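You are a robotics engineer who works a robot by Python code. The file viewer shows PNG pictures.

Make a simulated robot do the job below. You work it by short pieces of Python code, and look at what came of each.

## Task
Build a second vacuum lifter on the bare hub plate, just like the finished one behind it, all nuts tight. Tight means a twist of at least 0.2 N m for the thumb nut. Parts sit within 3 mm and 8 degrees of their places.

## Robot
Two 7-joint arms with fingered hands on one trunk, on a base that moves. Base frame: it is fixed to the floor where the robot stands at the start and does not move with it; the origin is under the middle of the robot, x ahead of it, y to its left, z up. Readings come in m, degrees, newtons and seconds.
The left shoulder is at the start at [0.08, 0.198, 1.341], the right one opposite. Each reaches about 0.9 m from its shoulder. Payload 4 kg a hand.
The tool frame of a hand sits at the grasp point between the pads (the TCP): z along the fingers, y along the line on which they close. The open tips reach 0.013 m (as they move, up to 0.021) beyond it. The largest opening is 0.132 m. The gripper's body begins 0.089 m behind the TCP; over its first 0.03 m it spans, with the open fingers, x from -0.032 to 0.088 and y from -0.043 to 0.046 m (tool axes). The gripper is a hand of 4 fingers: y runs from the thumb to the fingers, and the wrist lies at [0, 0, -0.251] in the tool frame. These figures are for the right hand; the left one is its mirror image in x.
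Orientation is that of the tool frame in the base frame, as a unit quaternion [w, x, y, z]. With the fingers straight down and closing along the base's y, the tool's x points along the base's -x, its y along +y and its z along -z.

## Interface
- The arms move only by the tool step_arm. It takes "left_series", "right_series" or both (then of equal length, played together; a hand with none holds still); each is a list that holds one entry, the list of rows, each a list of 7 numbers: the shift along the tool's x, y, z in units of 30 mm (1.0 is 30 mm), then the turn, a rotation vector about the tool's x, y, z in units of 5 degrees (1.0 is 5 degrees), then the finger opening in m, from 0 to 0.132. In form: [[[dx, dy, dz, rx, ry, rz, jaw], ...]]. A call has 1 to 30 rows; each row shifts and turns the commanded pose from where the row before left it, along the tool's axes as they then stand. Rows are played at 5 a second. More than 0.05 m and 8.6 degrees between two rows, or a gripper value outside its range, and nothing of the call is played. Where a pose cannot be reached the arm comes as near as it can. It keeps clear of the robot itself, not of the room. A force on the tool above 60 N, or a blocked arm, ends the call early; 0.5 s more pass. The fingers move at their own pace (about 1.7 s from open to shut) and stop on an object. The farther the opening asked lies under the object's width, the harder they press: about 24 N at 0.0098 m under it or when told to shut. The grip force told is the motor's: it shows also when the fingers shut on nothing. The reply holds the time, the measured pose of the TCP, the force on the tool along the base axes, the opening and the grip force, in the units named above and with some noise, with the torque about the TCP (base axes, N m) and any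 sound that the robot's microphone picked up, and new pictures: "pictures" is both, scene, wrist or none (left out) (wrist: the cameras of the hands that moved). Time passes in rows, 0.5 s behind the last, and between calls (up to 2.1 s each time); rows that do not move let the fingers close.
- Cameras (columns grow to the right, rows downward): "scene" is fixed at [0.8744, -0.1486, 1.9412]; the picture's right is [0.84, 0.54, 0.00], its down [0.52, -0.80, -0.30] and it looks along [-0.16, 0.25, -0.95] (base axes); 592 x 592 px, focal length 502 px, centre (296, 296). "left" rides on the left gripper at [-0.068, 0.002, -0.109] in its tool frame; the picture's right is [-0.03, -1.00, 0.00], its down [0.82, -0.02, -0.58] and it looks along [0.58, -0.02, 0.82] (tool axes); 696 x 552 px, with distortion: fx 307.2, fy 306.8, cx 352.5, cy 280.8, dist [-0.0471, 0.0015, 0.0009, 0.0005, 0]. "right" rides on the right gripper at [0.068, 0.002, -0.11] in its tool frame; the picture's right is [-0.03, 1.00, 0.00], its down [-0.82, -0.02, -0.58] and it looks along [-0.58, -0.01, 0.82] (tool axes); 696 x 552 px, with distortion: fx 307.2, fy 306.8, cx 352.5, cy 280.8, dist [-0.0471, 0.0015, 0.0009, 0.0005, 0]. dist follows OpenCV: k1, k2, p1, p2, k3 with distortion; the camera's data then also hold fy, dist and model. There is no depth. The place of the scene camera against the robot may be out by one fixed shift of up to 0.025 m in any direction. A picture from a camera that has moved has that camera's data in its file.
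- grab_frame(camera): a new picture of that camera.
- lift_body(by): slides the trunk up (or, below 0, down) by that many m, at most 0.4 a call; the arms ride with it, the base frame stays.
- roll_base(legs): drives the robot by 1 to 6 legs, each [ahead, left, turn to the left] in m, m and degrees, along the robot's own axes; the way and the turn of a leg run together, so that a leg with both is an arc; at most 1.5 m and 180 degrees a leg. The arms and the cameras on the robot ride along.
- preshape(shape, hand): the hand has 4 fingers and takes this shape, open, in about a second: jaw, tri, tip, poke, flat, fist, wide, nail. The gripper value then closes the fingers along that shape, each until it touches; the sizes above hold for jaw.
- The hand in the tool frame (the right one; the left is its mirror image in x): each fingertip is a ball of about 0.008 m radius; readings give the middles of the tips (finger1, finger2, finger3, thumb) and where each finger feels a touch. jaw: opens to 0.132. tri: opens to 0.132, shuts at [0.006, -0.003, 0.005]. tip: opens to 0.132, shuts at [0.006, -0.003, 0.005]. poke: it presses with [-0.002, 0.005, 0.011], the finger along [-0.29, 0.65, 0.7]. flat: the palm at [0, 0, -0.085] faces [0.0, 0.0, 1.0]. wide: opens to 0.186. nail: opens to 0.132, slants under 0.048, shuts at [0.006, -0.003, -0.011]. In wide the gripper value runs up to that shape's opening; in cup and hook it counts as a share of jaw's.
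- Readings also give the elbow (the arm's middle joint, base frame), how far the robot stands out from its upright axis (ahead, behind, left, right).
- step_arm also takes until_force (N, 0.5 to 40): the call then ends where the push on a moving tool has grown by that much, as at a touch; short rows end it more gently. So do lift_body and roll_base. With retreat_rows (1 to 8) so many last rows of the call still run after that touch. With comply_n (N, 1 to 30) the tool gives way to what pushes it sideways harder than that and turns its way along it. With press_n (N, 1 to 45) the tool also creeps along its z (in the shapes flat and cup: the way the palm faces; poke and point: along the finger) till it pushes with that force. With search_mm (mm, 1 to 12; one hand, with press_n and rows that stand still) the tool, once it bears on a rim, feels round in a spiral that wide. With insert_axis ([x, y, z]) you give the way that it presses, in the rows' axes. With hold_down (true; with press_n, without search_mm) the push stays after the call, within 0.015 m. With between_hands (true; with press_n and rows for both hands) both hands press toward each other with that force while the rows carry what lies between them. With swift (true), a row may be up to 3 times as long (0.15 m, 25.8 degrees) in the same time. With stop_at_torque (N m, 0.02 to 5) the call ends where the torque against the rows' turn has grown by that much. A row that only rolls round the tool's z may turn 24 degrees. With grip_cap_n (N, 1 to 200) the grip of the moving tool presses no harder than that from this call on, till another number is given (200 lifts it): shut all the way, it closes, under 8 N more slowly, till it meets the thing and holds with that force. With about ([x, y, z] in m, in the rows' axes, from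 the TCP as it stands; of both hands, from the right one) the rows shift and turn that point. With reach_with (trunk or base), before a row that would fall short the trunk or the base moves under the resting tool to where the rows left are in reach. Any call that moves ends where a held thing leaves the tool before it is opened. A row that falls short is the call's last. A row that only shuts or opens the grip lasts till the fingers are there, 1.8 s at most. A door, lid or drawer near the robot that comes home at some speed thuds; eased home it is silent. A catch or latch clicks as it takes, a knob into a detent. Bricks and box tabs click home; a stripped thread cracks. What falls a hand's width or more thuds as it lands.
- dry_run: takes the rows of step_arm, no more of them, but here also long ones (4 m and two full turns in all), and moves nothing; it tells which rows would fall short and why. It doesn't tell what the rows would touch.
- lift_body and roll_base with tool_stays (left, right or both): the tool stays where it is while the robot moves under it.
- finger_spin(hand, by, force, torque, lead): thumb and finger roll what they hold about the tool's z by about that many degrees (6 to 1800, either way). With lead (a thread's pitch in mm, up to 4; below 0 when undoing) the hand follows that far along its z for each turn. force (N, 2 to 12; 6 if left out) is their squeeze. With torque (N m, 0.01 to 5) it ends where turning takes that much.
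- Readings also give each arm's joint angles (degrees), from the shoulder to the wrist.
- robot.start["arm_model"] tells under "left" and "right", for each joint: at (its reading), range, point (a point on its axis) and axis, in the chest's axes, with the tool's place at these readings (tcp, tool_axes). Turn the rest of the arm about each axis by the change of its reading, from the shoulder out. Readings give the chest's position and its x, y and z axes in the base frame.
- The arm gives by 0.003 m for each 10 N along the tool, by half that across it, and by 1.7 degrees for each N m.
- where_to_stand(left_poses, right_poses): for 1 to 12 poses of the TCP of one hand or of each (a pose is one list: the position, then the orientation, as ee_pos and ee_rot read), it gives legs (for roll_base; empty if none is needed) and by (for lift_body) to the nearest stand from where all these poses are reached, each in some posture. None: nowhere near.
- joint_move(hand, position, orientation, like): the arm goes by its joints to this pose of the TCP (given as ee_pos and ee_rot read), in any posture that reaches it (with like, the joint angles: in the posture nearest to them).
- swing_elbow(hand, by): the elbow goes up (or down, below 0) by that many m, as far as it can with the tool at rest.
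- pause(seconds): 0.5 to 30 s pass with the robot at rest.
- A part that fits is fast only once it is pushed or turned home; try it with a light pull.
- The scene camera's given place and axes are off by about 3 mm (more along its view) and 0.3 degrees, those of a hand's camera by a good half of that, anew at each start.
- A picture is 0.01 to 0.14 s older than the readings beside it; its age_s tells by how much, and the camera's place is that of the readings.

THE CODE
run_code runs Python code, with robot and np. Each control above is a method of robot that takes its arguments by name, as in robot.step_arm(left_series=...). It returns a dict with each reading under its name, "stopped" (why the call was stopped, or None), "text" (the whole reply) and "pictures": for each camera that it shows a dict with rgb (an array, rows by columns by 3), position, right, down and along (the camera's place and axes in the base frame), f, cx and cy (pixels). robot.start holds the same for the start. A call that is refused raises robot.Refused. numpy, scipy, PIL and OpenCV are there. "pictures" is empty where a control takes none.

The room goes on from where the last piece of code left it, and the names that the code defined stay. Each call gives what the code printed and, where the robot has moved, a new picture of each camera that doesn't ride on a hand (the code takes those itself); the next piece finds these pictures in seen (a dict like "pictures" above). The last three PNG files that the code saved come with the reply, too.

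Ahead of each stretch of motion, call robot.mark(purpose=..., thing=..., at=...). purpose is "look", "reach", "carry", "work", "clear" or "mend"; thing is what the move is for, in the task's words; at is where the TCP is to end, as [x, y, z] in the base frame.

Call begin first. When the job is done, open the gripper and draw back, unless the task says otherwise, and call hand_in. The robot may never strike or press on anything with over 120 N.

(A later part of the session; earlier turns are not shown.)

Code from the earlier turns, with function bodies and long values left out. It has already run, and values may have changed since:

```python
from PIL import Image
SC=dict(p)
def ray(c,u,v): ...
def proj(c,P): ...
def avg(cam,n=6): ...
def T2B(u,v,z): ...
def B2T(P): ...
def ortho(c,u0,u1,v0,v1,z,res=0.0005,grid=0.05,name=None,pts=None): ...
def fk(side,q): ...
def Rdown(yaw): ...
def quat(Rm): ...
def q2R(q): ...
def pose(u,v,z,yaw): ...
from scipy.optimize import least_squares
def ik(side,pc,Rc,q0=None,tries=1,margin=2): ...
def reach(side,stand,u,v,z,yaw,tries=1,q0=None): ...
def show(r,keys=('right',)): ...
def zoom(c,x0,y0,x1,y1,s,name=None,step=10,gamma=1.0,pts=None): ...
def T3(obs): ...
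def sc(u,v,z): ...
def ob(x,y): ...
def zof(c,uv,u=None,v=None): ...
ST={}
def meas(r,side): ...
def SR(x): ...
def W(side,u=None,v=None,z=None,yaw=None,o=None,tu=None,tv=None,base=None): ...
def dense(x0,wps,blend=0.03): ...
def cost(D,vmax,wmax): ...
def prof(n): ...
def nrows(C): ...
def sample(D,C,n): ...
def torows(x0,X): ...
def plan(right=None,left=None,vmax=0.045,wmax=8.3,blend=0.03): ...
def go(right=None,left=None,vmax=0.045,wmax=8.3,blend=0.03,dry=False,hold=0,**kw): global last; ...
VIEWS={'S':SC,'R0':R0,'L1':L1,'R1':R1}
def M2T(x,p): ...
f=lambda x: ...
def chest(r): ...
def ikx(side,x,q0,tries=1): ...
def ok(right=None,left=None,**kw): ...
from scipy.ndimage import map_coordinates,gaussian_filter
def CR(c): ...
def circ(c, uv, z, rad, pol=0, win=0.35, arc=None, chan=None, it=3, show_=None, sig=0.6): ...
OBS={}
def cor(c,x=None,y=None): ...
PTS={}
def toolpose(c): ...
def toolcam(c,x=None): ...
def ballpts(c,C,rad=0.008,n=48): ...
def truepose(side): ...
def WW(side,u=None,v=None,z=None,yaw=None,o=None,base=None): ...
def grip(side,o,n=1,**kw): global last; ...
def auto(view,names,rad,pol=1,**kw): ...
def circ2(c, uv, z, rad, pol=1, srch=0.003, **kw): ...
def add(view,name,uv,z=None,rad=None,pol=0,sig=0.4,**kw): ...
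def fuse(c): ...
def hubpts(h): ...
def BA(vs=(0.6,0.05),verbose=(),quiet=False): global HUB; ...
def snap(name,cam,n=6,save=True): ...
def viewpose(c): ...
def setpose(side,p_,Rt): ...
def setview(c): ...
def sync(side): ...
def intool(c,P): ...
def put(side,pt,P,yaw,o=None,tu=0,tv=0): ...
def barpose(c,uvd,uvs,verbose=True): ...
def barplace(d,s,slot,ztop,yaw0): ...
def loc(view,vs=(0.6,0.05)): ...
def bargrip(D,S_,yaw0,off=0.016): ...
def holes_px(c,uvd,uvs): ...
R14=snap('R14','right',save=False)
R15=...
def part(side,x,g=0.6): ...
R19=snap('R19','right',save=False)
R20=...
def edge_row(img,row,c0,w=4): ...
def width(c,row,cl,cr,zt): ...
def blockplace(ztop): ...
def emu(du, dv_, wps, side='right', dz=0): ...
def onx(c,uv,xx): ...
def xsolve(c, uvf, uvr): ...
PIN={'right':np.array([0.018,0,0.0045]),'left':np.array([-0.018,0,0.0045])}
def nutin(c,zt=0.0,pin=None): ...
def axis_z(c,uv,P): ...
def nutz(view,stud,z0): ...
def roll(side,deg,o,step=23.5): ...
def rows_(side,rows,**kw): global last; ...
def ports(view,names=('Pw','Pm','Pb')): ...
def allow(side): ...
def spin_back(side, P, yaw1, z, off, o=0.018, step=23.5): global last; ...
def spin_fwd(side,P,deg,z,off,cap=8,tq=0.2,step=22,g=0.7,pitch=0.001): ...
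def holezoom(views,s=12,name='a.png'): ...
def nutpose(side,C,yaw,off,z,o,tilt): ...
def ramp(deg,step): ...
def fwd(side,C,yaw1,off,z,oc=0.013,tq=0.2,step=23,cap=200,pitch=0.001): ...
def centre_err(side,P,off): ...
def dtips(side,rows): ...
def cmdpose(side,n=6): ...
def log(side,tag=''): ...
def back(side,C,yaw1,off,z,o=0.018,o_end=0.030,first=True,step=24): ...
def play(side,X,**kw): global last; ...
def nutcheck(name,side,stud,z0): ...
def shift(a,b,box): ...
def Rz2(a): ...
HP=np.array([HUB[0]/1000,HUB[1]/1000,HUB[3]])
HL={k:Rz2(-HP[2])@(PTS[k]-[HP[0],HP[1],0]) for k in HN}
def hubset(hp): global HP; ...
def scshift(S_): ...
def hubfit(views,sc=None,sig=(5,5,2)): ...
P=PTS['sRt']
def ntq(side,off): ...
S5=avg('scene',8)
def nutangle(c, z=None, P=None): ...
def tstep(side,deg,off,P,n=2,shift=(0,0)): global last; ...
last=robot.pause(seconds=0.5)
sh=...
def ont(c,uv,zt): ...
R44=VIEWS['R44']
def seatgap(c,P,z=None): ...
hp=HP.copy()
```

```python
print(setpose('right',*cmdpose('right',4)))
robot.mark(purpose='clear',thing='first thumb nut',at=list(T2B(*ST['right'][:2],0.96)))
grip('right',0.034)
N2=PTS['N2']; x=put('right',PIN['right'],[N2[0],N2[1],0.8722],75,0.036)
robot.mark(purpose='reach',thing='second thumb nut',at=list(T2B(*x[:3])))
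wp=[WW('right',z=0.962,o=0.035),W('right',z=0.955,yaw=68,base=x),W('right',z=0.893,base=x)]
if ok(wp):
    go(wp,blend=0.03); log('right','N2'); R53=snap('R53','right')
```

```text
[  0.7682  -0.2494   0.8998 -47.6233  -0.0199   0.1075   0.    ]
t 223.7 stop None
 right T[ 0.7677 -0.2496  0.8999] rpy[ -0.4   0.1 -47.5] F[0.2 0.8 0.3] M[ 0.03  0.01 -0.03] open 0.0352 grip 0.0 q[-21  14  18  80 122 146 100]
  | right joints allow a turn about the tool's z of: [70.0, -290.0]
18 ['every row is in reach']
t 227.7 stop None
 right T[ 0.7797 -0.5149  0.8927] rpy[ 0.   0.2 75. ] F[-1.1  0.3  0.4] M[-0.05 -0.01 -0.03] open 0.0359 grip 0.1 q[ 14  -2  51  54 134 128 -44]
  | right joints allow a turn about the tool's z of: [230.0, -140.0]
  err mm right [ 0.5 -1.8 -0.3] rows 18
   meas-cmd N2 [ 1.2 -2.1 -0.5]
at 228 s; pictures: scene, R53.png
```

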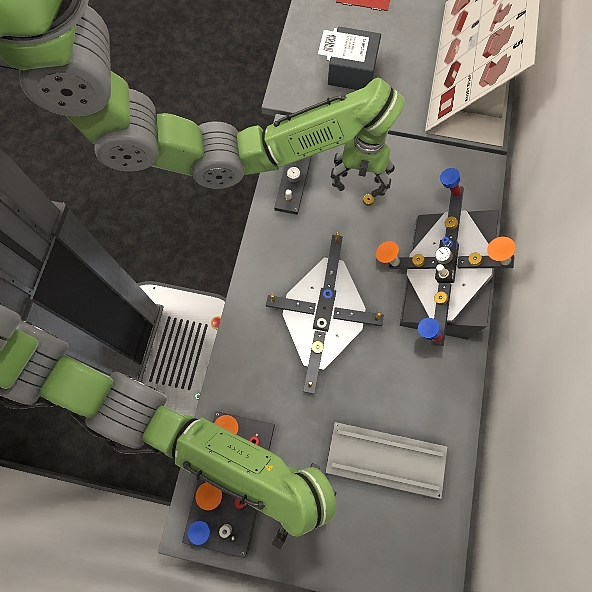

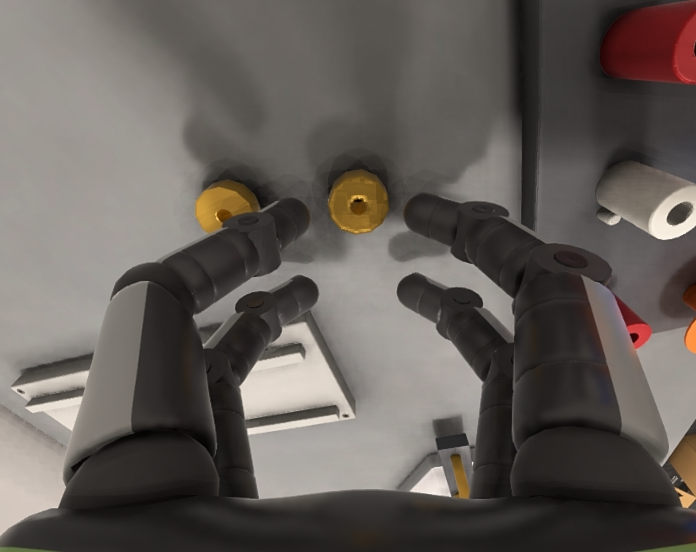

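```python
def verr(c):
    s=c['cam']; e=B2T(viewpose(c)[0])-ST[s][:3]; print('   view-cmd',(e*1000).round(1)); return e
def aim(c,x,g=0.7,gz=0.5):
    e=verr(c); y=x.copy(); y[:2]-=g*e[:2]; y[2]-=gz*e[2]; return y
auto('R53',['N2'],0.0034); auto('R53',['SW1'],0.0042); auto('R53',['rk'],0.0014); loc('R53')
y=aim(R53,x,0.6)
go([W('right',z=0.885,base=y),y],vmax=0.008,blend=0.004); log('right')
rows_('right',[[0,0,0,0,0,0,0.012]]*2); print(last['right_fingertips'],last.get('right_touch'))
R54=snap('R54','right',save=False); zoom(R54,240,140,470,340,3,'a.png',gamma=0.6,step=20)
tch=last.get('right_touch')
if tch and tch[0] and tch[3]:
    x=put('right',np.array([0.018,0,0]),PTS['sNt']+[0,0,0.0126+0.010],112)
    robot.mark(purpose='carry',thing='second thumb nut',at=list(T2B(x[0],x[1],0.905)))
    wp=[WW('right',z=0.96),W('right',z=0.958,base=x),x]
    if ok(wp): go(wp,blend=0.025); log('right'); R55=snap('R55','right')
```

```text
R53 N2 [358.1 206.4] [ 0.775  -0.5304] d 7.0 rms 0.10 good 1.00
R53 SW1 [679.3 213.3] [ 0.6672 -0.5097] d 8.6 rms 0.01 good 1.00
R53 rk [345.3 415.5] [ 0.827 -0.382] d 3.7 rms 0.05 good 0.81
R53 dv [ 0.46 -0.3   0.06 -0.01  0.02 -0.03] {'N2': [-0.0, 0.1], 'SW1': [-0.1, -0.2], 'rk': [0.4, 0.2]}
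   view-cmd [ 0.7 -2.2 -0.7]
t 228.5 stop None
 right T[ 0.7781 -0.5134  0.8783] rpy[-0.1  0.2 74.9] F[ 0.5 -0.5  0.4] M[-0.01  0.03  0.  ] open 0.0359 grip 0.1 q[ 13  -2  49  54 136 125 -42]
  | right joints allow a turn about the tool's z of: [220.0, -140.0]
  err mm right [-0.6 -1.6  1.3] rows 3
   meas-cmd  [-0.6 -1.9 -0.2]
t 229.6 stop None
 right T[ 0.778  -0.5134  0.8783] rpy[-0.1  0.2 74.9] F[-0.5 -0.1 -1.1] M[-0.05  0.04 -0.01] open 0.0208 grip 23.7 q[ 13  -2  49  54 136 125 -42]
  | right joints allow a turn about the tool's z of: [220.0, -140.0]
[[0.0177, 0.0167, 0.0042], [-0.018, 0.0049, -0.0006], [-0.018, -0.0058, -0.0001], [0.0172, -0.0159, 0.0038]] [[0.0175, 0.0119, 0.0042], None, None, [0.0179, -0.012, 0.0043]]
13 ['every row is in reach']
t 232.7 stop None
 right T[ 0.6888 -0.1372  0.9225] rpy[  0.   -0.1 111.9] F[-1.5 -0.1  0.2] M[ 0.03 -0.01 -0.04] open 0.0184 grip 16.0 q[-38  -4  53  59 126 140 -37]
  | right joints allow a turn about the tool's z of: [230.0, -150.0]
  err mm right [-0.8 -0.8  0.7] rows 13
   meas-cmd  [-0.8 -0.7  0.4]
at 233 s; pictures: scene, a.png, R55.png
```

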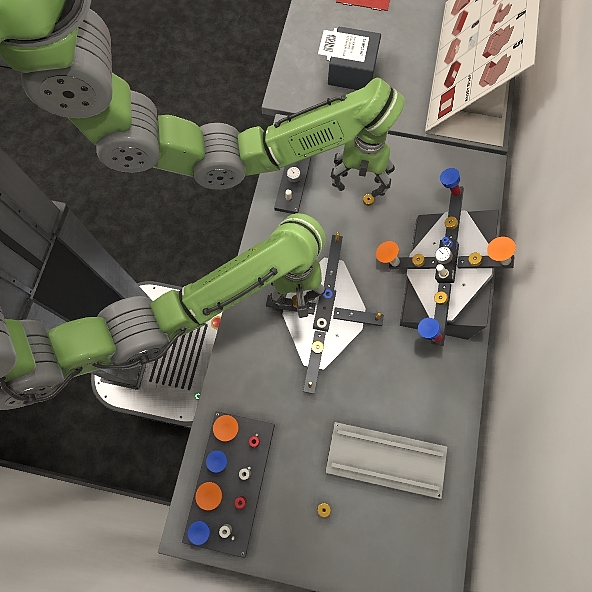

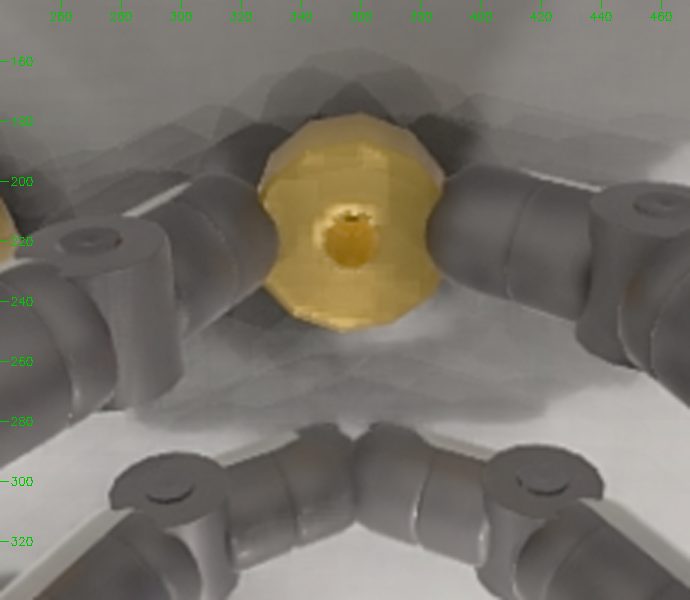

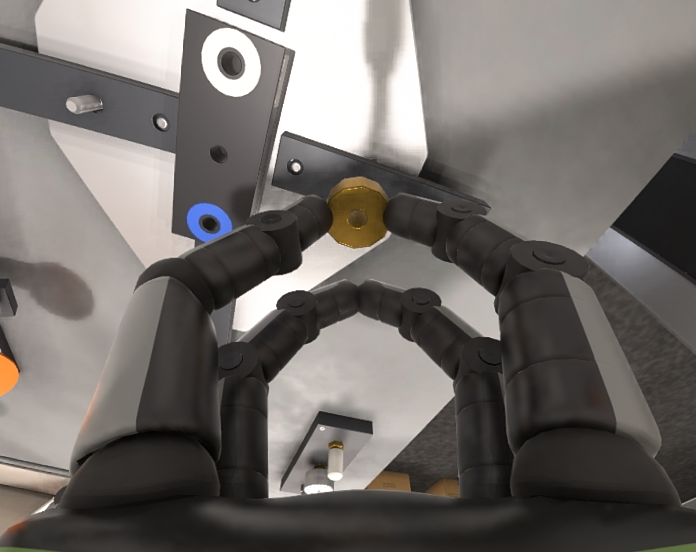

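```python
ports('R55'); auto('R55',['dNt','dFt'],0.0019,-1,sig=0.4,srch=0.0015); auto('R55',['sFt'],0.002,-1,sig=0.5,srch=0.0015)
hubfit(['R46','R55'],sig=(1,1,0.5))
def nutfit(c,z0=0.001,x0=None,name=None):
    # fit the held nut's outline in the tool frame: far arc of the top, near arc of the bottom
    side=c['cam']; tc=toolcam(c); sg=1 if side=='right' else -1
    g=gaussian_filter(c['rgb'].astype(float)@np.array([1,0.5,-1.5]),0.6)
    Cc=np.array([sg*0.018 if x0 is None else x0,0.0]); pts=[]
    res=[]
    for arc,zz in ((np.arange(125,236,3.),z0),(np.arange(-55,56,3.),z0+0.0124)):
        Cc_=Cc.copy()
        for it,w in enumerate((0.004,0.0015)):
            ang=np.radians(arc); dirs=np.stack([sg*np.cos(ang),np.sin(ang)],1); rs=0.0127+np.linspace(-w,w,61)
            Q=Cc_+dirs[:,None,:]*rs[None,:,None]; q=proj(tc,np.c_[Q.reshape(-1,2),np.full(Q.size//2,zz)])
            I=map_coordinates(g,[q[:,1],q[:,0]],order=3,prefilter=False).reshape(len(ang),-1); j=(-np.gradient(I,axis=1)).argmax(1)
            E=Cc_+dirs*rs[j][:,None]
            Cc_=least_squares(lambda x:(np.linalg.norm(E-x,axis=1)-0.0127)*1000,Cc_,loss='soft_l1',f_scale=0.2,x_scale=1e-3).x
        pts.append(proj(tc,np.c_[E,np.full(len(E),zz)])); res.append(np.r_[Cc_,zz])
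    print('nut top',(res[0]*1000).round(2),'bottom',(res[1]*1000).round(2))
    if name: zoom(c,300,160,415,270,6,name,gamma=0.7,pts=np.vstack(pts))
    return res
for v in ('R48','R54'): nutfit(VIEWS[v],0.0 if v=='R48' else 0.0013)
top,bot=nutfit(R55,0.0013,name='a.png')
```

```text
R55 Pw [230.7  63.2] [ 0.7535 -0.1848] d 9.8 rms 0.00 good 1.00
R55 Pm [218.3 153.8] [ 0.7539 -0.1517] d 7.0 rms 0.05 good 1.00
R55 Pb [209.1 223.9] [ 0.7539 -0.1193] d 9.7 rms 0.01 good 1.00
R55 dNt [295.8 166.7] [ 0.7239 -0.1528] d 3.8 rms 0.03 good 1.00
R55 dFt [161.5 122.7] [ 0.7836 -0.1517] d 4.2 rms 0.04 good 1.00
R55 sFt [ 70.8 105.9] [ 0.8114 -0.1513] d 4.0 rms 0.03 good 0.98
hub moved [ 0.07  0.1  -0.19] max res 12.4
HP [ 0.7544 -0.152   0.7001] total [-1.5  1.6 -3.3]
R46 [ 0.09  0.12 -0.02 -0.01 -0.02  0.03]
R55 [-0.04  0.54 -1.36  0.    0.03 -0.03]
nut top [17.19  0.23  0.  ] bottom [16.28  0.25 12.4 ]
nut top [16.48  0.52  1.3 ] bottom [16.02  0.45 13.7 ]
nut top [17.45  0.67  1.3 ] bottom [16.67  0.67 13.7 ]
at 233 s; pictures: a.png
```

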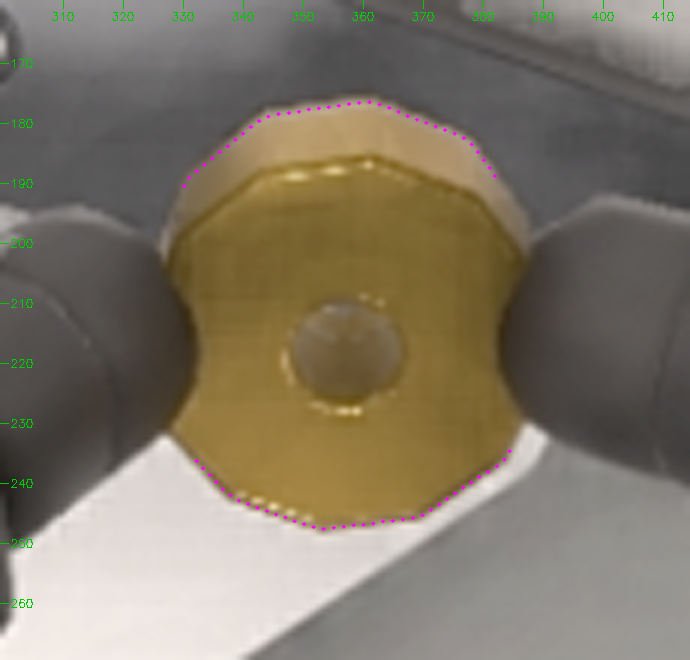

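```python
def resid(v): print(v,{p_:(proj(cor(VIEWS[v]),T2B(*PTS[p_]))[0]-OBS[w,p_][0]).round(1).tolist() for w,p_ in OBS if w==v and p_ in PTS})
resid('R55');resid('R46'); print({k:HL[k].round(4) for k in ('Pw','Pm','Pb','dNt','sFt')})
zoom(R55,40,0,330,250,4,'a.png',step=20,pts=proj(cor(R55),[T2B(*PTS[k]) for k in ('Pw','Pm','Pb','dNt','dFt','sFt')]));
```

```text
R55 {'Pw': [-3.1, -0.7], 'Pm': [0.5, 0.7], 'Pb': [0.5, 0.3], 'dNt': [-1.0, 0.4], 'dFt': [0.3, -0.1], 'sFt': [0.4, -0.6]}
R46 {'Pw': [-0.1, 0.1], 'Pm': [0.4, -0.8], 'Pb': [-0.6, 0.3], 'h2': [-0.4, 0.4], 'sRt': [0.3, 0.1], 'dNt': [-0.4, 0.0]}
{'Pw': array([ 0.0004, -0.0328,  0.9005]), 'Pm': array([-0.0002,  0.0007,  0.8994]), 'Pb': array([0.0002, 0.0333, 0.9006]), 'dNt': array([-0.0299,  0.    ,  0.885 ]), 'sFt': array([0.058 , 0.    , 0.8992])}
at 233 s; pictures: a.png
```

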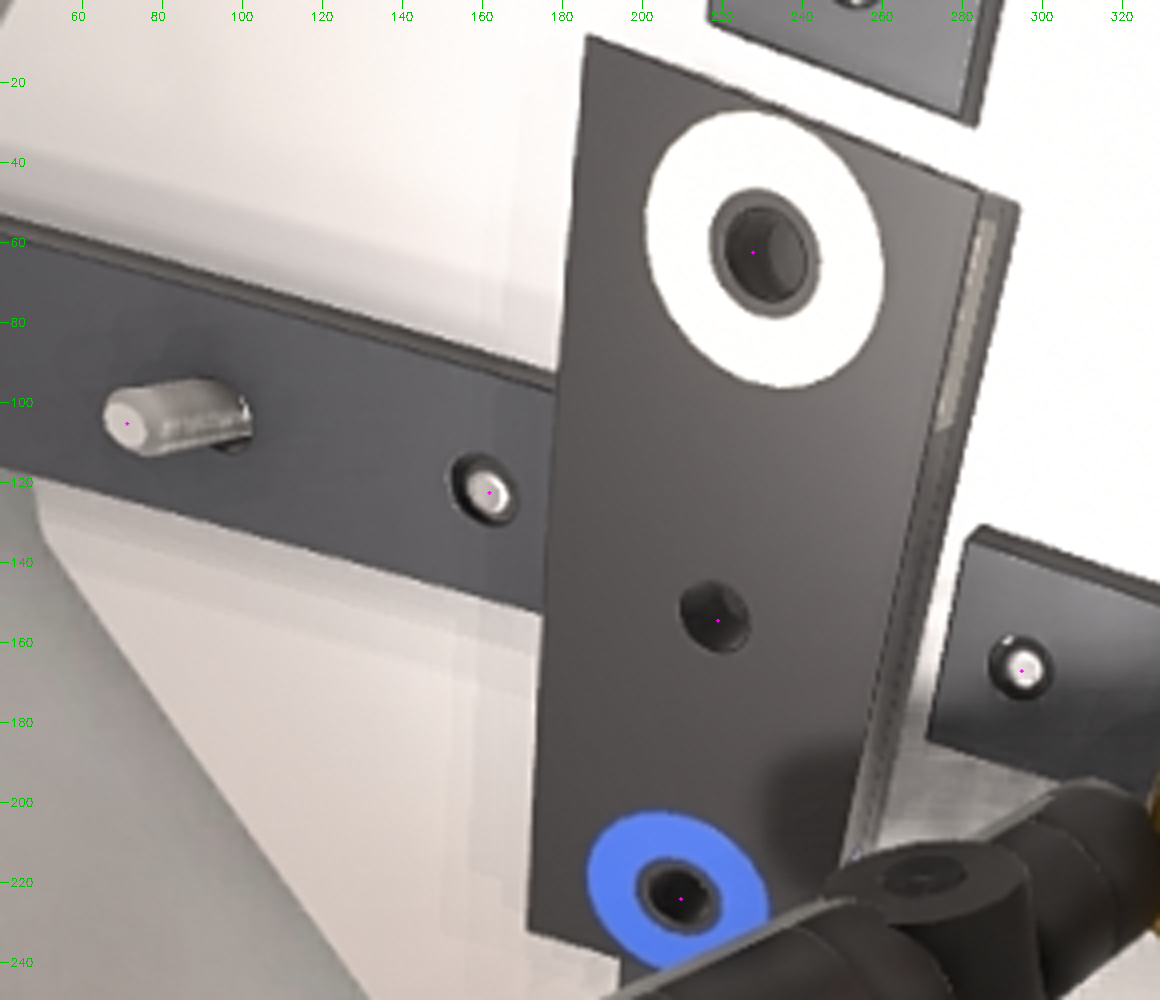

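```python
for k in ('Pw','Pm','Pb'):
    HL.pop(k); PTS[k][2]=0.8997
    for v in ('R46','R55'): OBS.pop((v,k),None)
hubset([0.7543,-0.1521,0.8946]); hubfit(['R46','R55'],sig=(1,1,0.5)); resid('R55')
def lower_nut(c,stud,nt,yaw):
    side=c['cam']; x=put(side,nt,PTS[stud]+[0,0,0.0126+0.003],yaw); y=aim(c,x,0.7)
    r=go(**{side:[y,W(side,z=0.9025+nt[2],base=y)]},vmax=0.003,blend=0.002,until_force=5)
    if r['stopped']: setpose(side,*cmdpose(side,4))
    log(side); print(r.get(side+'_touch'))
lower_nut(R55,'sNt',np.array([0.0179,0.00065,0.0013]),112)
R56=snap('R56','right',save=False); auto('R56',['dNt','dFt'],0.0019,-1,sig=0.4,srch=0.0015); loc('R56'); nutfit(R56,0.0013); nutz('R56','sNt',0.9045)
zoom(R56,240,120,470,340,4,'a.png',gamma=0.6,step=20,pts=proj(cor(R56),[T2B(*PTS[k]) for k in ('sNt','dNt')]));
```

```text
hub moved [-0.24  0.02  0.07] max res 0.6
HP [ 0.7541 -0.1521  0.9673] total [-1.9  1.5 -3. ]
R46 [ 0.12  0.1  -0.2  -0.01  0.01 -0.01]
R55 [-0.21  0.21 -0.33 -0.   -0.01  0.  ]
R55 {'dNt': [-0.1, 0.1], 'dFt': [0.2, -0.0], 'sFt': [-0.3, -0.1]}
   view-cmd [-0.6 -0.6  0.8]
t 234.8 stop None
 right T[ 0.6902 -0.1361  0.9052] rpy[  0.    0.  111.8] F[-0.7 -2.7  1.2] M[-0.05 -0.02 -0.03] open 0.0184 grip 14.9 q[-38  -2  49  60 129 135 -34]
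  | right joints allow a turn about the tool's z of: [220.0, -150.0]
  err mm right [-0.2 -0.3  1.4] rows 8
   meas-cmd  [ 0.2 -0.4  0.3]
[[0.0182, 0.0128, 0.004], None, None, [0.0187, -0.0112, 0.0043]]
R56 dNt [293.1 178.5] [ 0.7243 -0.1526] d 4.0 rms 0.03 good 1.00
R56 dFt [141.2 129.9] [ 0.7843 -0.1514] d 4.3 rms 0.06 good 1.00
R56 dv [ 0.17 -0.07  0.12 -0.    0.    0.01] {'dNt': [-0.1, 0.2], 'dFt': [0.1, -0.2]}
nut top [17.45  0.95  1.3 ] bottom [16.76  1.12 13.7 ]
hole [358.3 218.1] 6.9 (np.float64(0.05108181555117794), np.float64(1.0)) -> [ 0.6961 -0.1531  0.9036]
at 235 s; pictures: scene, a.png
```

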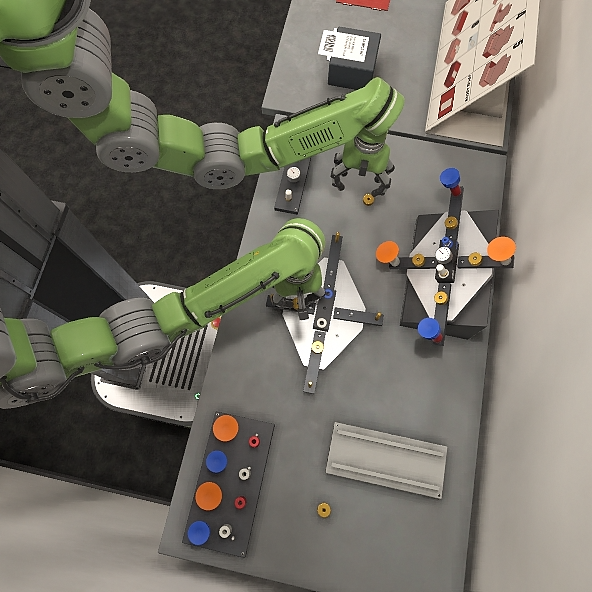

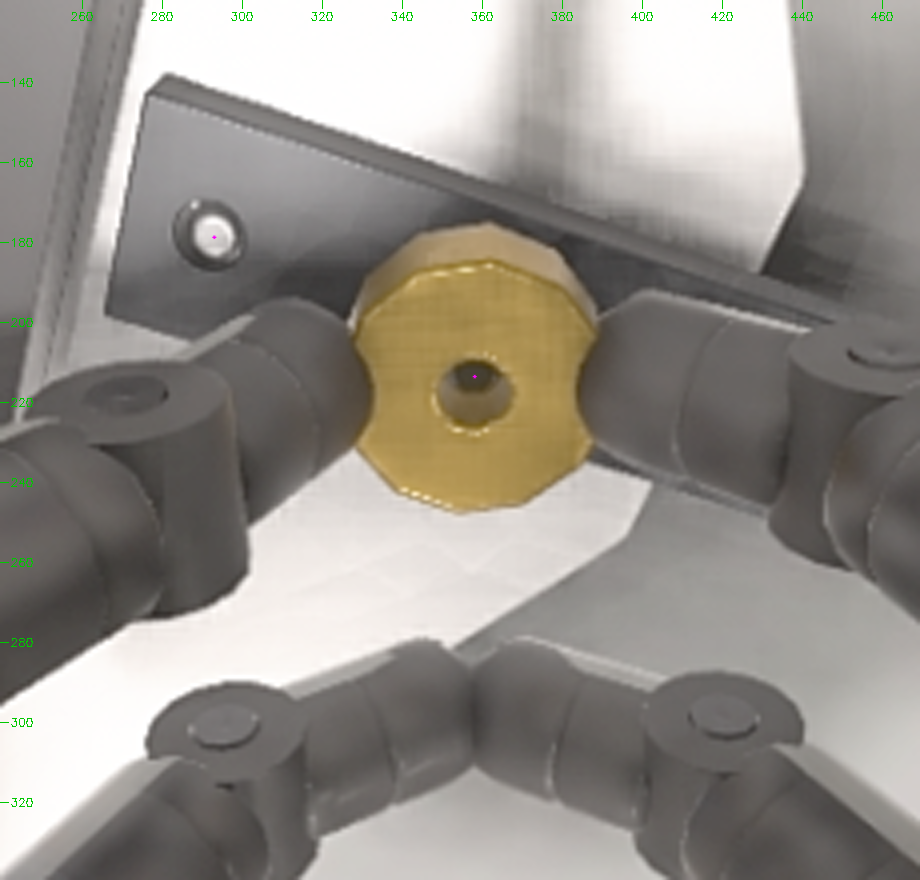

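```python
P=PTS['sNt']; C=P[:2].copy(); robot.mark(purpose='work',thing='second thumb nut',at=list(T2B(P[0],P[1],0.902)))
def nutpose(side,C,yaw,off,z,o,tilt=(0,0)):
    sg=1 if side=='right' else -1
    x=put(side,np.array([sg*off,0,0]),[C[0],C[1],z],yaw,o); x[4:6]=tilt; return x
def fwd(side,C,yaw1,off,z,oc=0.013,tq=0.15,step=23,cap=200,pitch=0.001,close=True):
    x0=ST[side].copy(); X=[W(side,o=oc)] if close else []
    xs=nutpose(side,C,x0[3],off,z,oc,x0[4:6]); d0=x0[:3]-xs[:3]
    for a in ramp(yaw1-x0[3],step):
        x=nutpose(side,C,x0[3]+(yaw1-x0[3])*a,off,z-pitch*a*abs(yaw1-x0[3])/360,oc,x0[4:6]); x[:3]+=d0*max(0,1-4*a); X.append(x)
    r=play(side,X,swift=True,stop_at_torque=tq,grip_cap_n=cap); print(r[side+'_fingertips'],r.get(side+'_touch')); return r
def back(side,C,yaw1,off,z,o=0.015,o_end=0.028,first=True,step=24):
    x0=ST[side].copy(); f=ramp(yaw1-x0[3],step); n=len(f); X=[W(side,o=o_end)] if first else []
    xs=nutpose(side,C,x0[3],0,z,o,(0,0)); d0=x0-xs; d0[3]=d0[6]=0
    for i,a in enumerate(f):
        k=max(0,(i+1-(n-2))/2); j=max(0,1-(i+1)/2)
        x=nutpose(side,C,x0[3]+(yaw1-x0[3])*a,off*k,z,o+(o_end-o)*max(min(1,k*1.6),j),(0,0)); x+=d0*j; X.append(x)
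    return play(side,X,swift=True)
fwd('right',C,38,0.018,0.9032,oc=0.012,step=15,close=False); centre_err('right',P,0.018); log('right')
snap('tmp','right',n=3,save=False); nutz('tmp','sNt',0.9035); print(nutangle(VIEWS['R56'],P=np.r_[C,0.9036]))
zoom(VIEWS['tmp'],200,120,520,360,3,'a.png',gamma=0.6,step=20);
```

```text
t 236.5 stop None
 right T[ 0.7113 -0.1434  0.9046] rpy[-0.2 -0.  37.8] F[-0.5 -2.3  1.9] M[-0.03  0.04  0.06] open 0.0184 grip 15.4 q[-36   6  36  67 126 140  35]
  | right joints allow a turn about the tool's z of: [140.0, -220.0]
[[0.0177, 0.0175, 0.0035], [-0.0174, 0.0061, 0.0005], [-0.018, -0.0048, 0.0009], [0.0174, -0.0171, 0.0048]] [[0.0183, 0.0121, 0.0043], None, None, [0.018, -0.012, 0.0043]]
stud in tool [17.4  1. ] tcp z 0.9040
   meas-cmd  [ 0.2 -1.2  1.1]
hole [357.  219.3] 6.7 (np.float64(0.04907446874498475), np.float64(1.0)) -> [ 0.6964 -0.1534  0.9041]
(np.float64(29.0), [np.float64(24.4), np.float64(1.7)], array([17.1, -1.6,  0.3]))
at 236 s; pictures: scene, a.png
```

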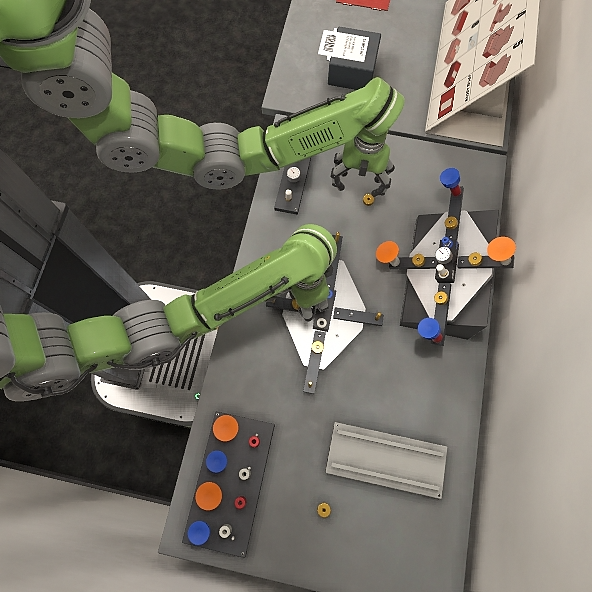

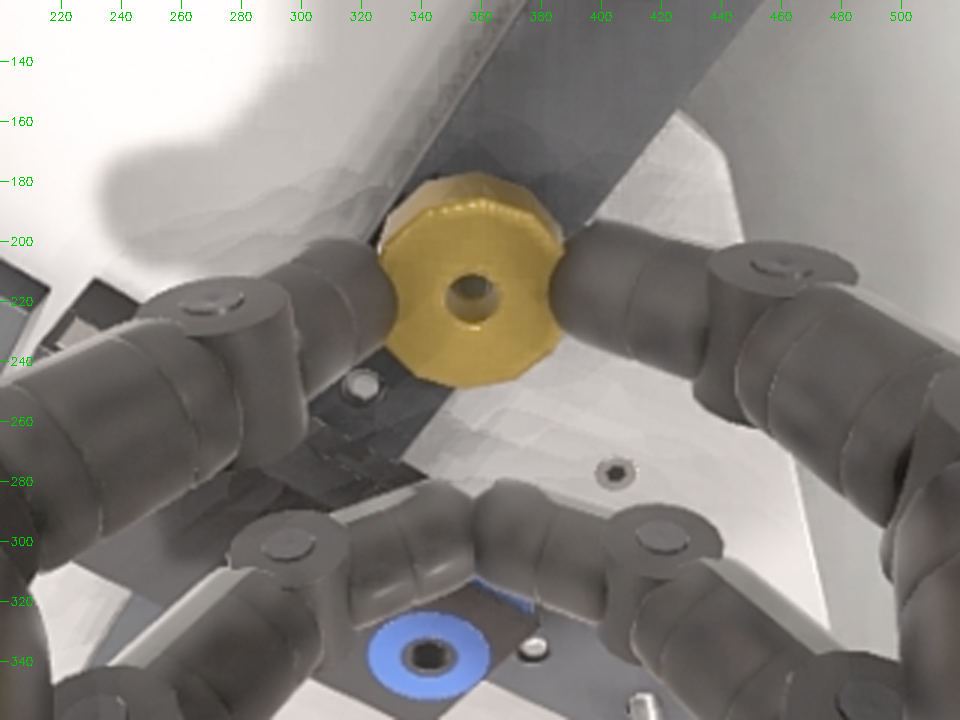

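```python
X=[W('right',o=0.0155)]+[nutpose('right',C,a,o_,z_,oo) for a,o_,z_,oo in [(36,0.015,0.9045,0.0155),(28,0.012,0.9052,0.0155),(14,0.012,0.9055,0.012),(-6,0.012,0.9055,0.012),(-28,0.012,0.9055,0.012),(-50,0.012,0.9055,0.012),(-72,0.012,0.9055,0.012),(-86,0.012,0.9055,0.012)]]
play('right',X,swift=True,stop_at_torque=0.15); centre_err('right',P,0.012); log('right'); print(last['right_fingertips'],last.get('right_touch'))
def hubcheck():
    S_=avg('scene',4); out=[]
    for l in [(0,0.166),(0.113,0),(0,-0.166),(-0.113,0)]:
        uv=proj(cor(SC),T2B(*(Rz2(HP[2])@[l[0],l[1],0.9]+[HP[0],HP[1],0])))[0].astype(int)
        try: out.append(shift(SREF,S_,(uv[0]-9,uv[1]-9,uv[0]+9,uv[1]+9)).tolist())
        except Exception as e: out.append(None)
    print('pins shift px',out)
SREF=S5; hubcheck()
def nutcheck(name,side,stud,z0):
    c=snap(name,side,n=4,save=False); cc=cor(c)
    def vis(n):
        uv=proj(cc,T2B(*PTS[n]))[0]; return 12<uv[0]<683 and 12<uv[1]<185
    for n in ('h1','h2'):
        if vis(n): auto(name,[n],0.0017,sig=0.25)
    for n in ('dNt','dFt','dLt','dRt'):
        if vis(n): auto(name,[n],0.0019,-1,sig=0.4,srch=0.0015)
    if any(v==name for v,p_ in OBS): loc(name)
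    h=nutz(name,stud,z0); holezoom([(name,h[0])]); return h
nutcheck('R57','right','sNt',0.9035);
```

```text
t 238.8 stop None
 right T[ 0.6959 -0.1683  0.9056] rpy[  0.3   0.  -85.9] F[-0.8 -6.5  0.7] M[-0.01 -0.04  0.01] open 0.0167 grip 11.4 q[-34   9  19  86 117 152 147]
  | right joints allow a turn about the tool's z of: [30.0, -340.0]
stud in tool [15.   0.7] tcp z 0.9054
   meas-cmd  [-0.5 -3.1 -0.1]
[[0.0174, 0.0172, 0.0049], [-0.0178, 0.0063, 0.0017], [-0.018, -0.0048, 0.0009], [0.0175, -0.017, 0.0055]] [[0.018, 0.0118, 0.0051], None, None, [0.018, -0.0112, 0.005]]
pins shift px [[0.009999999776482582, 0.019999999552965164], [0.0, -0.019999999552965164], [-0.07000000029802322, -0.03999999910593033], [2.390000104904175, 2.930000066757202]]
R57 h2 [418.9  78.8] [ 0.7171 -0.105 ] d 3.4 rms 0.03 good 1.00
R57 dLt [530.6  55.5] [ 0.7532 -0.0953] d 4.1 rms 0.06 good 1.00
R57 dv [ 0.23 -0.65  0.3   0.01 -0.    0.01] {'h2': [0.1, -0.1], 'dLt': [-0.3, 0.3]}
hole [357.1 224.5] 6.6 (np.float64(0.04183806295152853), np.float64(1.0)) -> [ 0.6961 -0.1531  0.9034]
at 239 s; pictures: scene, a.png
```

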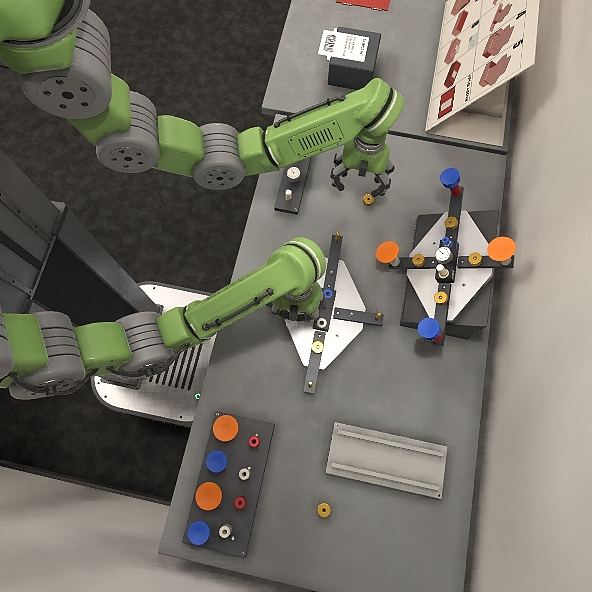

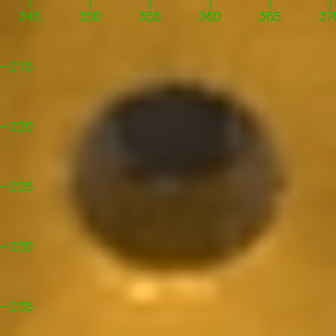

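```python
def hubshift():
    S_=avg('scene',3); out=[]
    for l in [(0,0.166),(0.113,0),(0,-0.166),(-0.113,0)]:
        uv=proj(cor(SC),T2B(*(Rz2(HP[2])@[l[0],l[1],0.9]+[HP[0],HP[1],0])))[0].astype(int)
        try: out.append(round(float(np.linalg.norm(shift(SREF,S_,(uv[0]-9,uv[1]-9,uv[0]+9,uv[1]+9)))),2))
        except Exception as e: out.append(9.)
    print('   pins shift px',out); return sorted(out)[1]
def strokes(side,stud,n,y0,y1,off,znut,zmin=0.9006,tag='Q'):
    P=PTS[stud]; C=P[:2].copy()
    for i in range(n):
        z=max(znut+0.0018,0.9018)
        r=back(side,C,y0,off,z); log(side,'back')
        if r['stopped'] or np.linalg.norm(r[side+'_ft_force'])>3.5 or hubshift()>0.4: print('STOP after back'); return znut
        r=fwd(side,C,y1,off,z,oc=0.0125); centre_err(side,P,off); log(side,'fwd')
        nm=tag+'%d'%len(VIEWS); h=nutcheck(nm,side,stud,znut-abs(y1-y0)/360e3); znut=axis_z(VIEWS[nm],h[0],P)[2]
        if znut<0.9022: print('   seatgap',seatgap(VIEWS[nm],P))
        if r['stopped'] or hubshift()>0.4: print('STOP after fwd'); return znut
        if znut<zmin: return znut
    return znut
zn=strokes('right','sNt',2,118,-88,0.012,0.9034)
```

```text
t 243.1 stop None
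 right T[ 0.6902 -0.1431  0.9066] rpy[  0.3  -0.  118. ] F[0.  0.9 0.3] M[0.01 0.01 0.01] open 0.0279 grip 0.1 q[-37  -3  49  61 128 137 -42]
  | right joints allow a turn about the tool's z of: [230.0, -140.0]
   meas-cmd back [-0.5 -0.7  1.1]
   pins shift px [0.04, 0.02, 0.09, 1.04]
t 246.3 stop None
 right T[ 0.6961 -0.1631  0.9053] rpy[  0.1   0.2 -87.8] F[0.8 1.8 2.2] M[ 0.02 -0.02  0.  ] open 0.0161 grip 9.4 q[-34  10  17  88 116 152 149]
  | right joints allow a turn about the tool's z of: [20.0, -340.0]
[[0.0182, 0.0151, 0.006], [-0.0184, 0.0055, 0.0015], [-0.018, -0.0072, 0.0019], [0.0174, -0.0167, 0.0048]] [[0.0157, 0.0104, 0.0053], None, None, [0.0173, -0.0102, 0.0051]]
stud in tool [10.2 -0.5] tcp z 0.9051
   meas-cmd fwd [0.4 1.8 0.4]
Q64 h2 [412.4  89.6] [ 0.7176 -0.1045] d 3.4 rms 0.03 good 1.00
Q64 dLt [522.2  63.3] [ 0.7537 -0.0948] d 4.0 rms 0.03 good 1.00
Q64 dv [-0.25 -0.21  0.55 -0.   -0.01  0.  ] {'h2': [0.1, -0.1], 'dLt': [-0.2, 0.2]}
hole [355.6 234.3] 6.6 (np.float64(0.009191496607875672), np.float64(1.0)) -> [ 0.6961 -0.1531  0.9028]
   pins shift px [0.04, 0.02, 0.1, 2.53]
t 250.1 stop None
 right T[ 0.6909 -0.1418  0.9037] rpy[  0.1  -0.1 118.2] F[ 0.6 -0.6 -0.7] M[-0.    0.05 -0.04] open 0.0267 grip 0.1 q[-38  -2  47  63 128 137 -42]
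  | right joints allow a turn about the tool's z of: [230.0, -140.0]
   meas-cmd back [ 0.7 -0.3 -0.2]
   pins shift px [0.04, 0.01, 0.12, 1.1]
t 253.3 stop None
 right T[ 0.6956 -0.1632  0.9038] rpy[ -0.2   0.1 -87.9] F[-0.1  4.8 -0.8] M[ 0.01 -0.06  0.  ] open 0.0143 grip 3.4 q[-35  11  16  88 116 153 149]
  | right joints allow a turn about the tool's z of: [20.0, -340.0]
[[0.0179, 0.0161, 0.0062], [-0.0181, 0.0089, 0.0018], [-0.0183, -0.0068, 0.0021], [0.0191, -0.0152, 0.0044]] [[0.0152, 0.0108, 0.005], None, None, [0.0163, -0.0087, 0.0052]]
stud in tool [10.3  0.7] tcp z 0.9042
   meas-cmd fwd [-0.7  1.6  0.1]
Q65 h2 [415.3  93.1] [ 0.7175 -0.1058] d 3.4 rms 0.03 good 1.00
Q65 dLt [525.4  66.9] [ 0.7536 -0.0961] d 4.1 rms 0.03 good 1.00
Q65 dv [-0.17 -1.25 -0.16  0.01 -0.01  0.  ] {'h2': [0.0, -0.1], 'dLt': [-0.1, 0.2]}
hole [358.2 237.2] 6.6 (np.float64(0.014500652617381767), np.float64(1.0)) -> [ 0.6961 -0.1531  0.9023]
   pins shift px [0.07, 0.01, 0.11, 3.71]
at 253 s; pictures: scene, a.png
```

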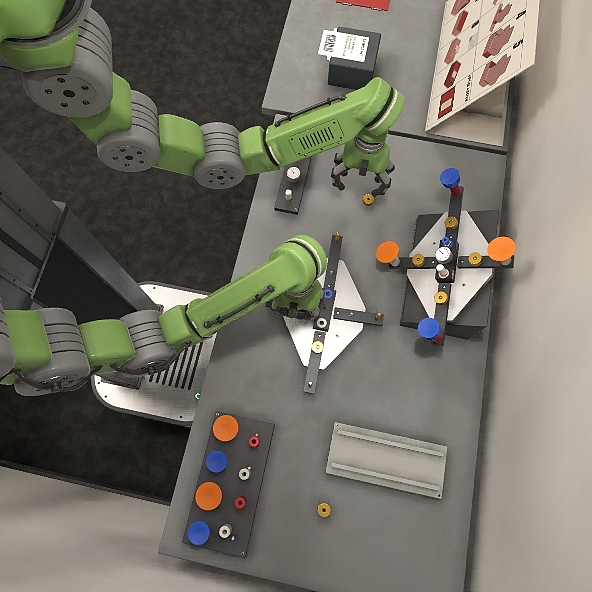

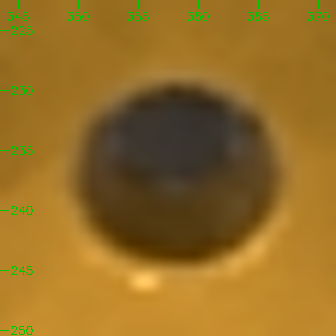

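```python
zn=strokes('right','sNt',3,118,-88,0.0125,zn); print(zn)
```

```text
t 258.0 stop None
 right T[ 0.6894 -0.1402  0.9043] rpy[  0.    0.3 118. ] F[-0.2  1.5  0.1] M[ 0.01  0.04 -0.01] open 0.0275 grip 0.0 q[-38  -1  45  64 127 138 -43]
  | right joints allow a turn about the tool's z of: [230.0, -140.0]
   meas-cmd back [-0.7  1.2  0.2]
   pins shift px [0.04, 0.02, 0.13, 1.3]
t 261.1 stop None
 right T[ 0.697  -0.1645  0.9027] rpy[  0.   -0.3 -88.1] F[-0.6  4.8 -0.2] M[-0.02  0.02  0.01] open 0.0169 grip 10.9 q[-35  12  14  89 115 153 149]
  | right joints allow a turn about the tool's z of: [20.0, -340.0]
[[0.0191, 0.0161, 0.0038], [-0.0184, 0.0059, 0.0003], [-0.0188, -0.0064, 0.0009], [0.0183, -0.0161, 0.005]] [[0.0159, 0.0111, 0.0032], None, None, [0.0168, -0.0095, 0.0054]]
stud in tool [11.1 -0. ] tcp z 0.9026
   meas-cmd fwd [-0.1  1.4 -0.9]
Q66 h2 [414.3  88.6] [ 0.7176 -0.1052] d 3.4 rms 0.03 good 1.00
Q66 dLt [526.3  61.2] [ 0.7534 -0.0955] d 4.1 rms 0.03 good 1.00
Q66 dv [-0.31 -0.52 -0.22  0.01 -0.01  0.  ] {'h2': [-0.0, -0.1], 'dLt': [0.0, 0.2]}
hole [357.3 234.6] 6.5 (np.float64(0.024804568728318578), np.float64(1.0)) -> [ 0.6963 -0.153   0.9014]
   seatgap (array([348.98, 229.8 ]), array([353.77, 232.98]), np.float64(5.2), np.float64(2.84))
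   pins shift px [0.07, 0.02, 0.09, 3.69]
t 264.7 stop None
 right T[ 0.6916 -0.1416  0.9027] rpy[  0.1   0.  117.9] F[0.3 0.3 0.9] M[ 0.04  0.01 -0.01] open 0.0272 grip 0.0 q[-38  -1  43  66 127 138 -43]
  | right joints allow a turn about the tool's z of: [220.0, -140.0]
   meas-cmd back [ 1.6 -0.5 -0.3]
   pins shift px [0.06, 0.01, 0.09, 1.06]
t 268.0 stop None
 right T[ 0.6975 -0.1627  0.903 ] rpy[ -0.3  -0.  -87.9] F[0.8 3.9 0.8] M[-0.01 -0.01  0.  ] open 0.0144 grip 5.5 q[-34  12  13  90 116 153 149]
  | right joints allow a turn about the tool's z of: [20.0, -340.0]
[[0.018, 0.016, 0.0051], [-0.0187, 0.0076, 0.0022], [-0.0177, -0.0077, 0.002], [0.0192, -0.0162, 0.0049]] [[0.0161, 0.0112, 0.005], None, None, [0.0162, -0.0106, 0.0047]]
stud in tool [10. -0.] tcp z 0.9021
   meas-cmd fwd [-0.1  2.5 -0.6]
Q67 h2 [414.7  92.2] [ 0.7176 -0.1051] d 3.4 rms 0.04 good 1.00
Q67 dLt [527.3  65.1] [ 0.7537 -0.0953] d 4.1 rms 0.03 good 1.00
Q67 dv [-0.21 -0.7   0.36  0.01 -0.01  0.  ] {'h2': [0.1, -0.2], 'dLt': [-0.2, 0.4]}
hole [356.5 237.3] 6.6 (np.float64(0.044849085983124065), np.float64(1.0)) -> [ 0.6961 -0.1531  0.9009]
   seatgap (array([356.41, 234.63]), array([356.55, 237.26]), np.float64(6.7), np.float64(2.24))
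   pins shift px [0.06, 0.02, 0.08, 2.88]
t 272.3 stop None
 right T[ 0.6901 -0.1414  0.9027] rpy[  0.2  -0.2 118.3] F[-0.1 -0.2  0.9] M[ 0.   -0.02 -0.05] open 0.0268 grip 0.1 q[-37   0  42  66 127 139 -44]
  | right joints allow a turn about the tool's z of: [220.0, -140.0]
   meas-cmd back [ 0.3  0.6 -0.5]
   pins shift px [0.05, 0.03, 0.09, 1.09]
t 275.4 stop None
 right T[ 0.6963 -0.1645  0.9021] rpy[ -0.1   0.1 -88.3] F[0.4 4.6 0.2] M[0.02 0.07 0.06] open 0.0154 grip 7.4 q[-34  12  13  90 116 152 149]
  | right joints allow a turn about the tool's z of: [20.0, -340.0]
[[0.0176, 0.016, 0.0053], [-0.018, 0.0067, 0.0016], [-0.018, -0.0069, 0.0011], [0.0196, -0.016, 0.0056]] [[0.0155, 0.0109, 0.0055], None, None, [0.0182, -0.0109, 0.005]]
stud in tool [11.1 -0.2] tcp z 0.9018
   meas-cmd fwd [ 0.1  1.4 -0.3]
Q68 h2 [414.5  88.6] [ 0.7177 -0.1051] d 3.4 rms 0.05 good 1.00
Q68 dLt [528.   60.8] [ 0.754  -0.0954] d 4.1 rms 0.03 good 1.00
Q68 dv [-0.38 -0.8   0.42  0.01 -0.01 -0.  ] {'h2': [0.1, -0.1], 'dLt': [-0.3, 0.1]}
hole [356.3 234.8] 6.6 (np.float64(0.002181979533003725), np.float64(1.0)) -> [ 0.696  -0.1531  0.9005]
   seatgap (array([356.24, 233.08]), array([356.29, 234.76]), np.float64(6.7), np.float64(1.44))
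   pins shift px [0.04, 0.02, 0.11, 3.0]
0.9005
at 275 s; pictures: scene, a.png
```

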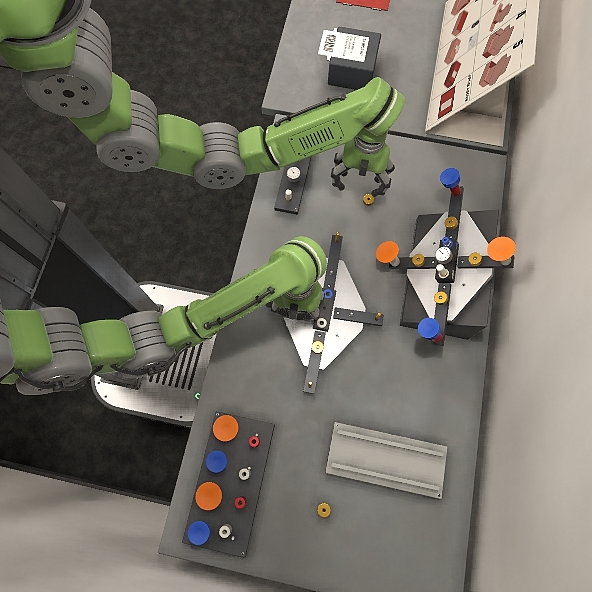

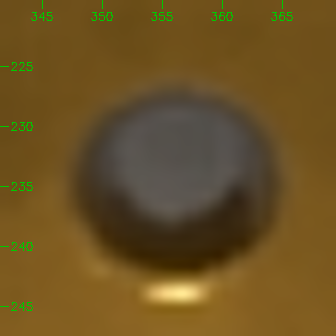

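```python
back('right',C,118,0.0125,0.902); log('right')
r=fwd('right',C,-88,0.0125,0.902,oc=0.0125,tq=0.1,step=13); centre_err('right',P,0.0125); ntq('right',0.0115)
nutcheck('R58','right','sNt',0.9); print(seatgap(VIEWS['R58'],P),nutangle(VIEWS['R58'],P=P)); hubshift()
```

```text
t 278.9 stop None
 right T[ 0.689  -0.1413  0.9017] rpy[  0.3  -0.  118.2] F[ 0.2 -0.3  0. ] M[-0.02  0.01  0.02] open 0.0266 grip 0.1 q[-38   0  42  66 127 139 -44]
  | right joints allow a turn about the tool's z of: [220.0, -140.0]
   meas-cmd  [-0.8  0.1 -0.5]
t 283.4 stop None
 right T[ 0.6954 -0.1629  0.9008] rpy[ -0.2   0.3 -87.8] F[ 0.8  7.1 -0.2] M[-0.   -0.01  0.  ] open 0.0159 grip 8.7 q[-34  12  12  90 116 152 149]
  | right joints allow a turn about the tool's z of: [20.0, -340.0]
[[0.0177, 0.0162, 0.005], [-0.0178, 0.0069, 0.0017], [-0.018, -0.0068, 0.0013], [0.0183, -0.0149, 0.0049]] [[0.0155, 0.0109, 0.0056], None, None, [0.0165, -0.0098, 0.0053]]
stud in tool [9.2 0.9] tcp z 0.9002
   torque about the nut 0.012 grip 8.7 [[0.0177, 0.0162, 0.005], [-0.0178, 0.0069, 0.0017], [-0.018, -0.0068, 0.0013], [0.0183, -0.0149, 0.0049]] [[0.0155, 0.0109, 0.0056], None, None, [0.0165, -0.0098, 0.0053]]
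R58 h2 [417.9  91.4] [ 0.7173 -0.1038] d 3.3 rms 0.03 good 1.00
R58 dLt [532.1  64.6] [ 0.7533 -0.0942] d 4.1 rms 0.03 good 1.00
R58 dv [ 0.02  0.41  0.74 -0.01 -0.01  0.01] {'h2': [0.0, -0.1], 'dLt': [-0.1, 0.3]}
hole [358.6 237.1] 6.6 (np.float64(0.0018960941961733598), np.float64(1.0)) -> [ 0.6961 -0.1531  0.8999]
(array([358.55, 236.04]), array([358.57, 237.05]), np.float64(6.6), np.float64(0.84)) (np.float64(0.5), [np.float64(0.4), np.float64(0.6)], array([10. ,  1. ,  0.7]))
   pins shift px [0.05, 0.01, 0.11, 4.36]
at 283 s; pictures: scene, a.png
```

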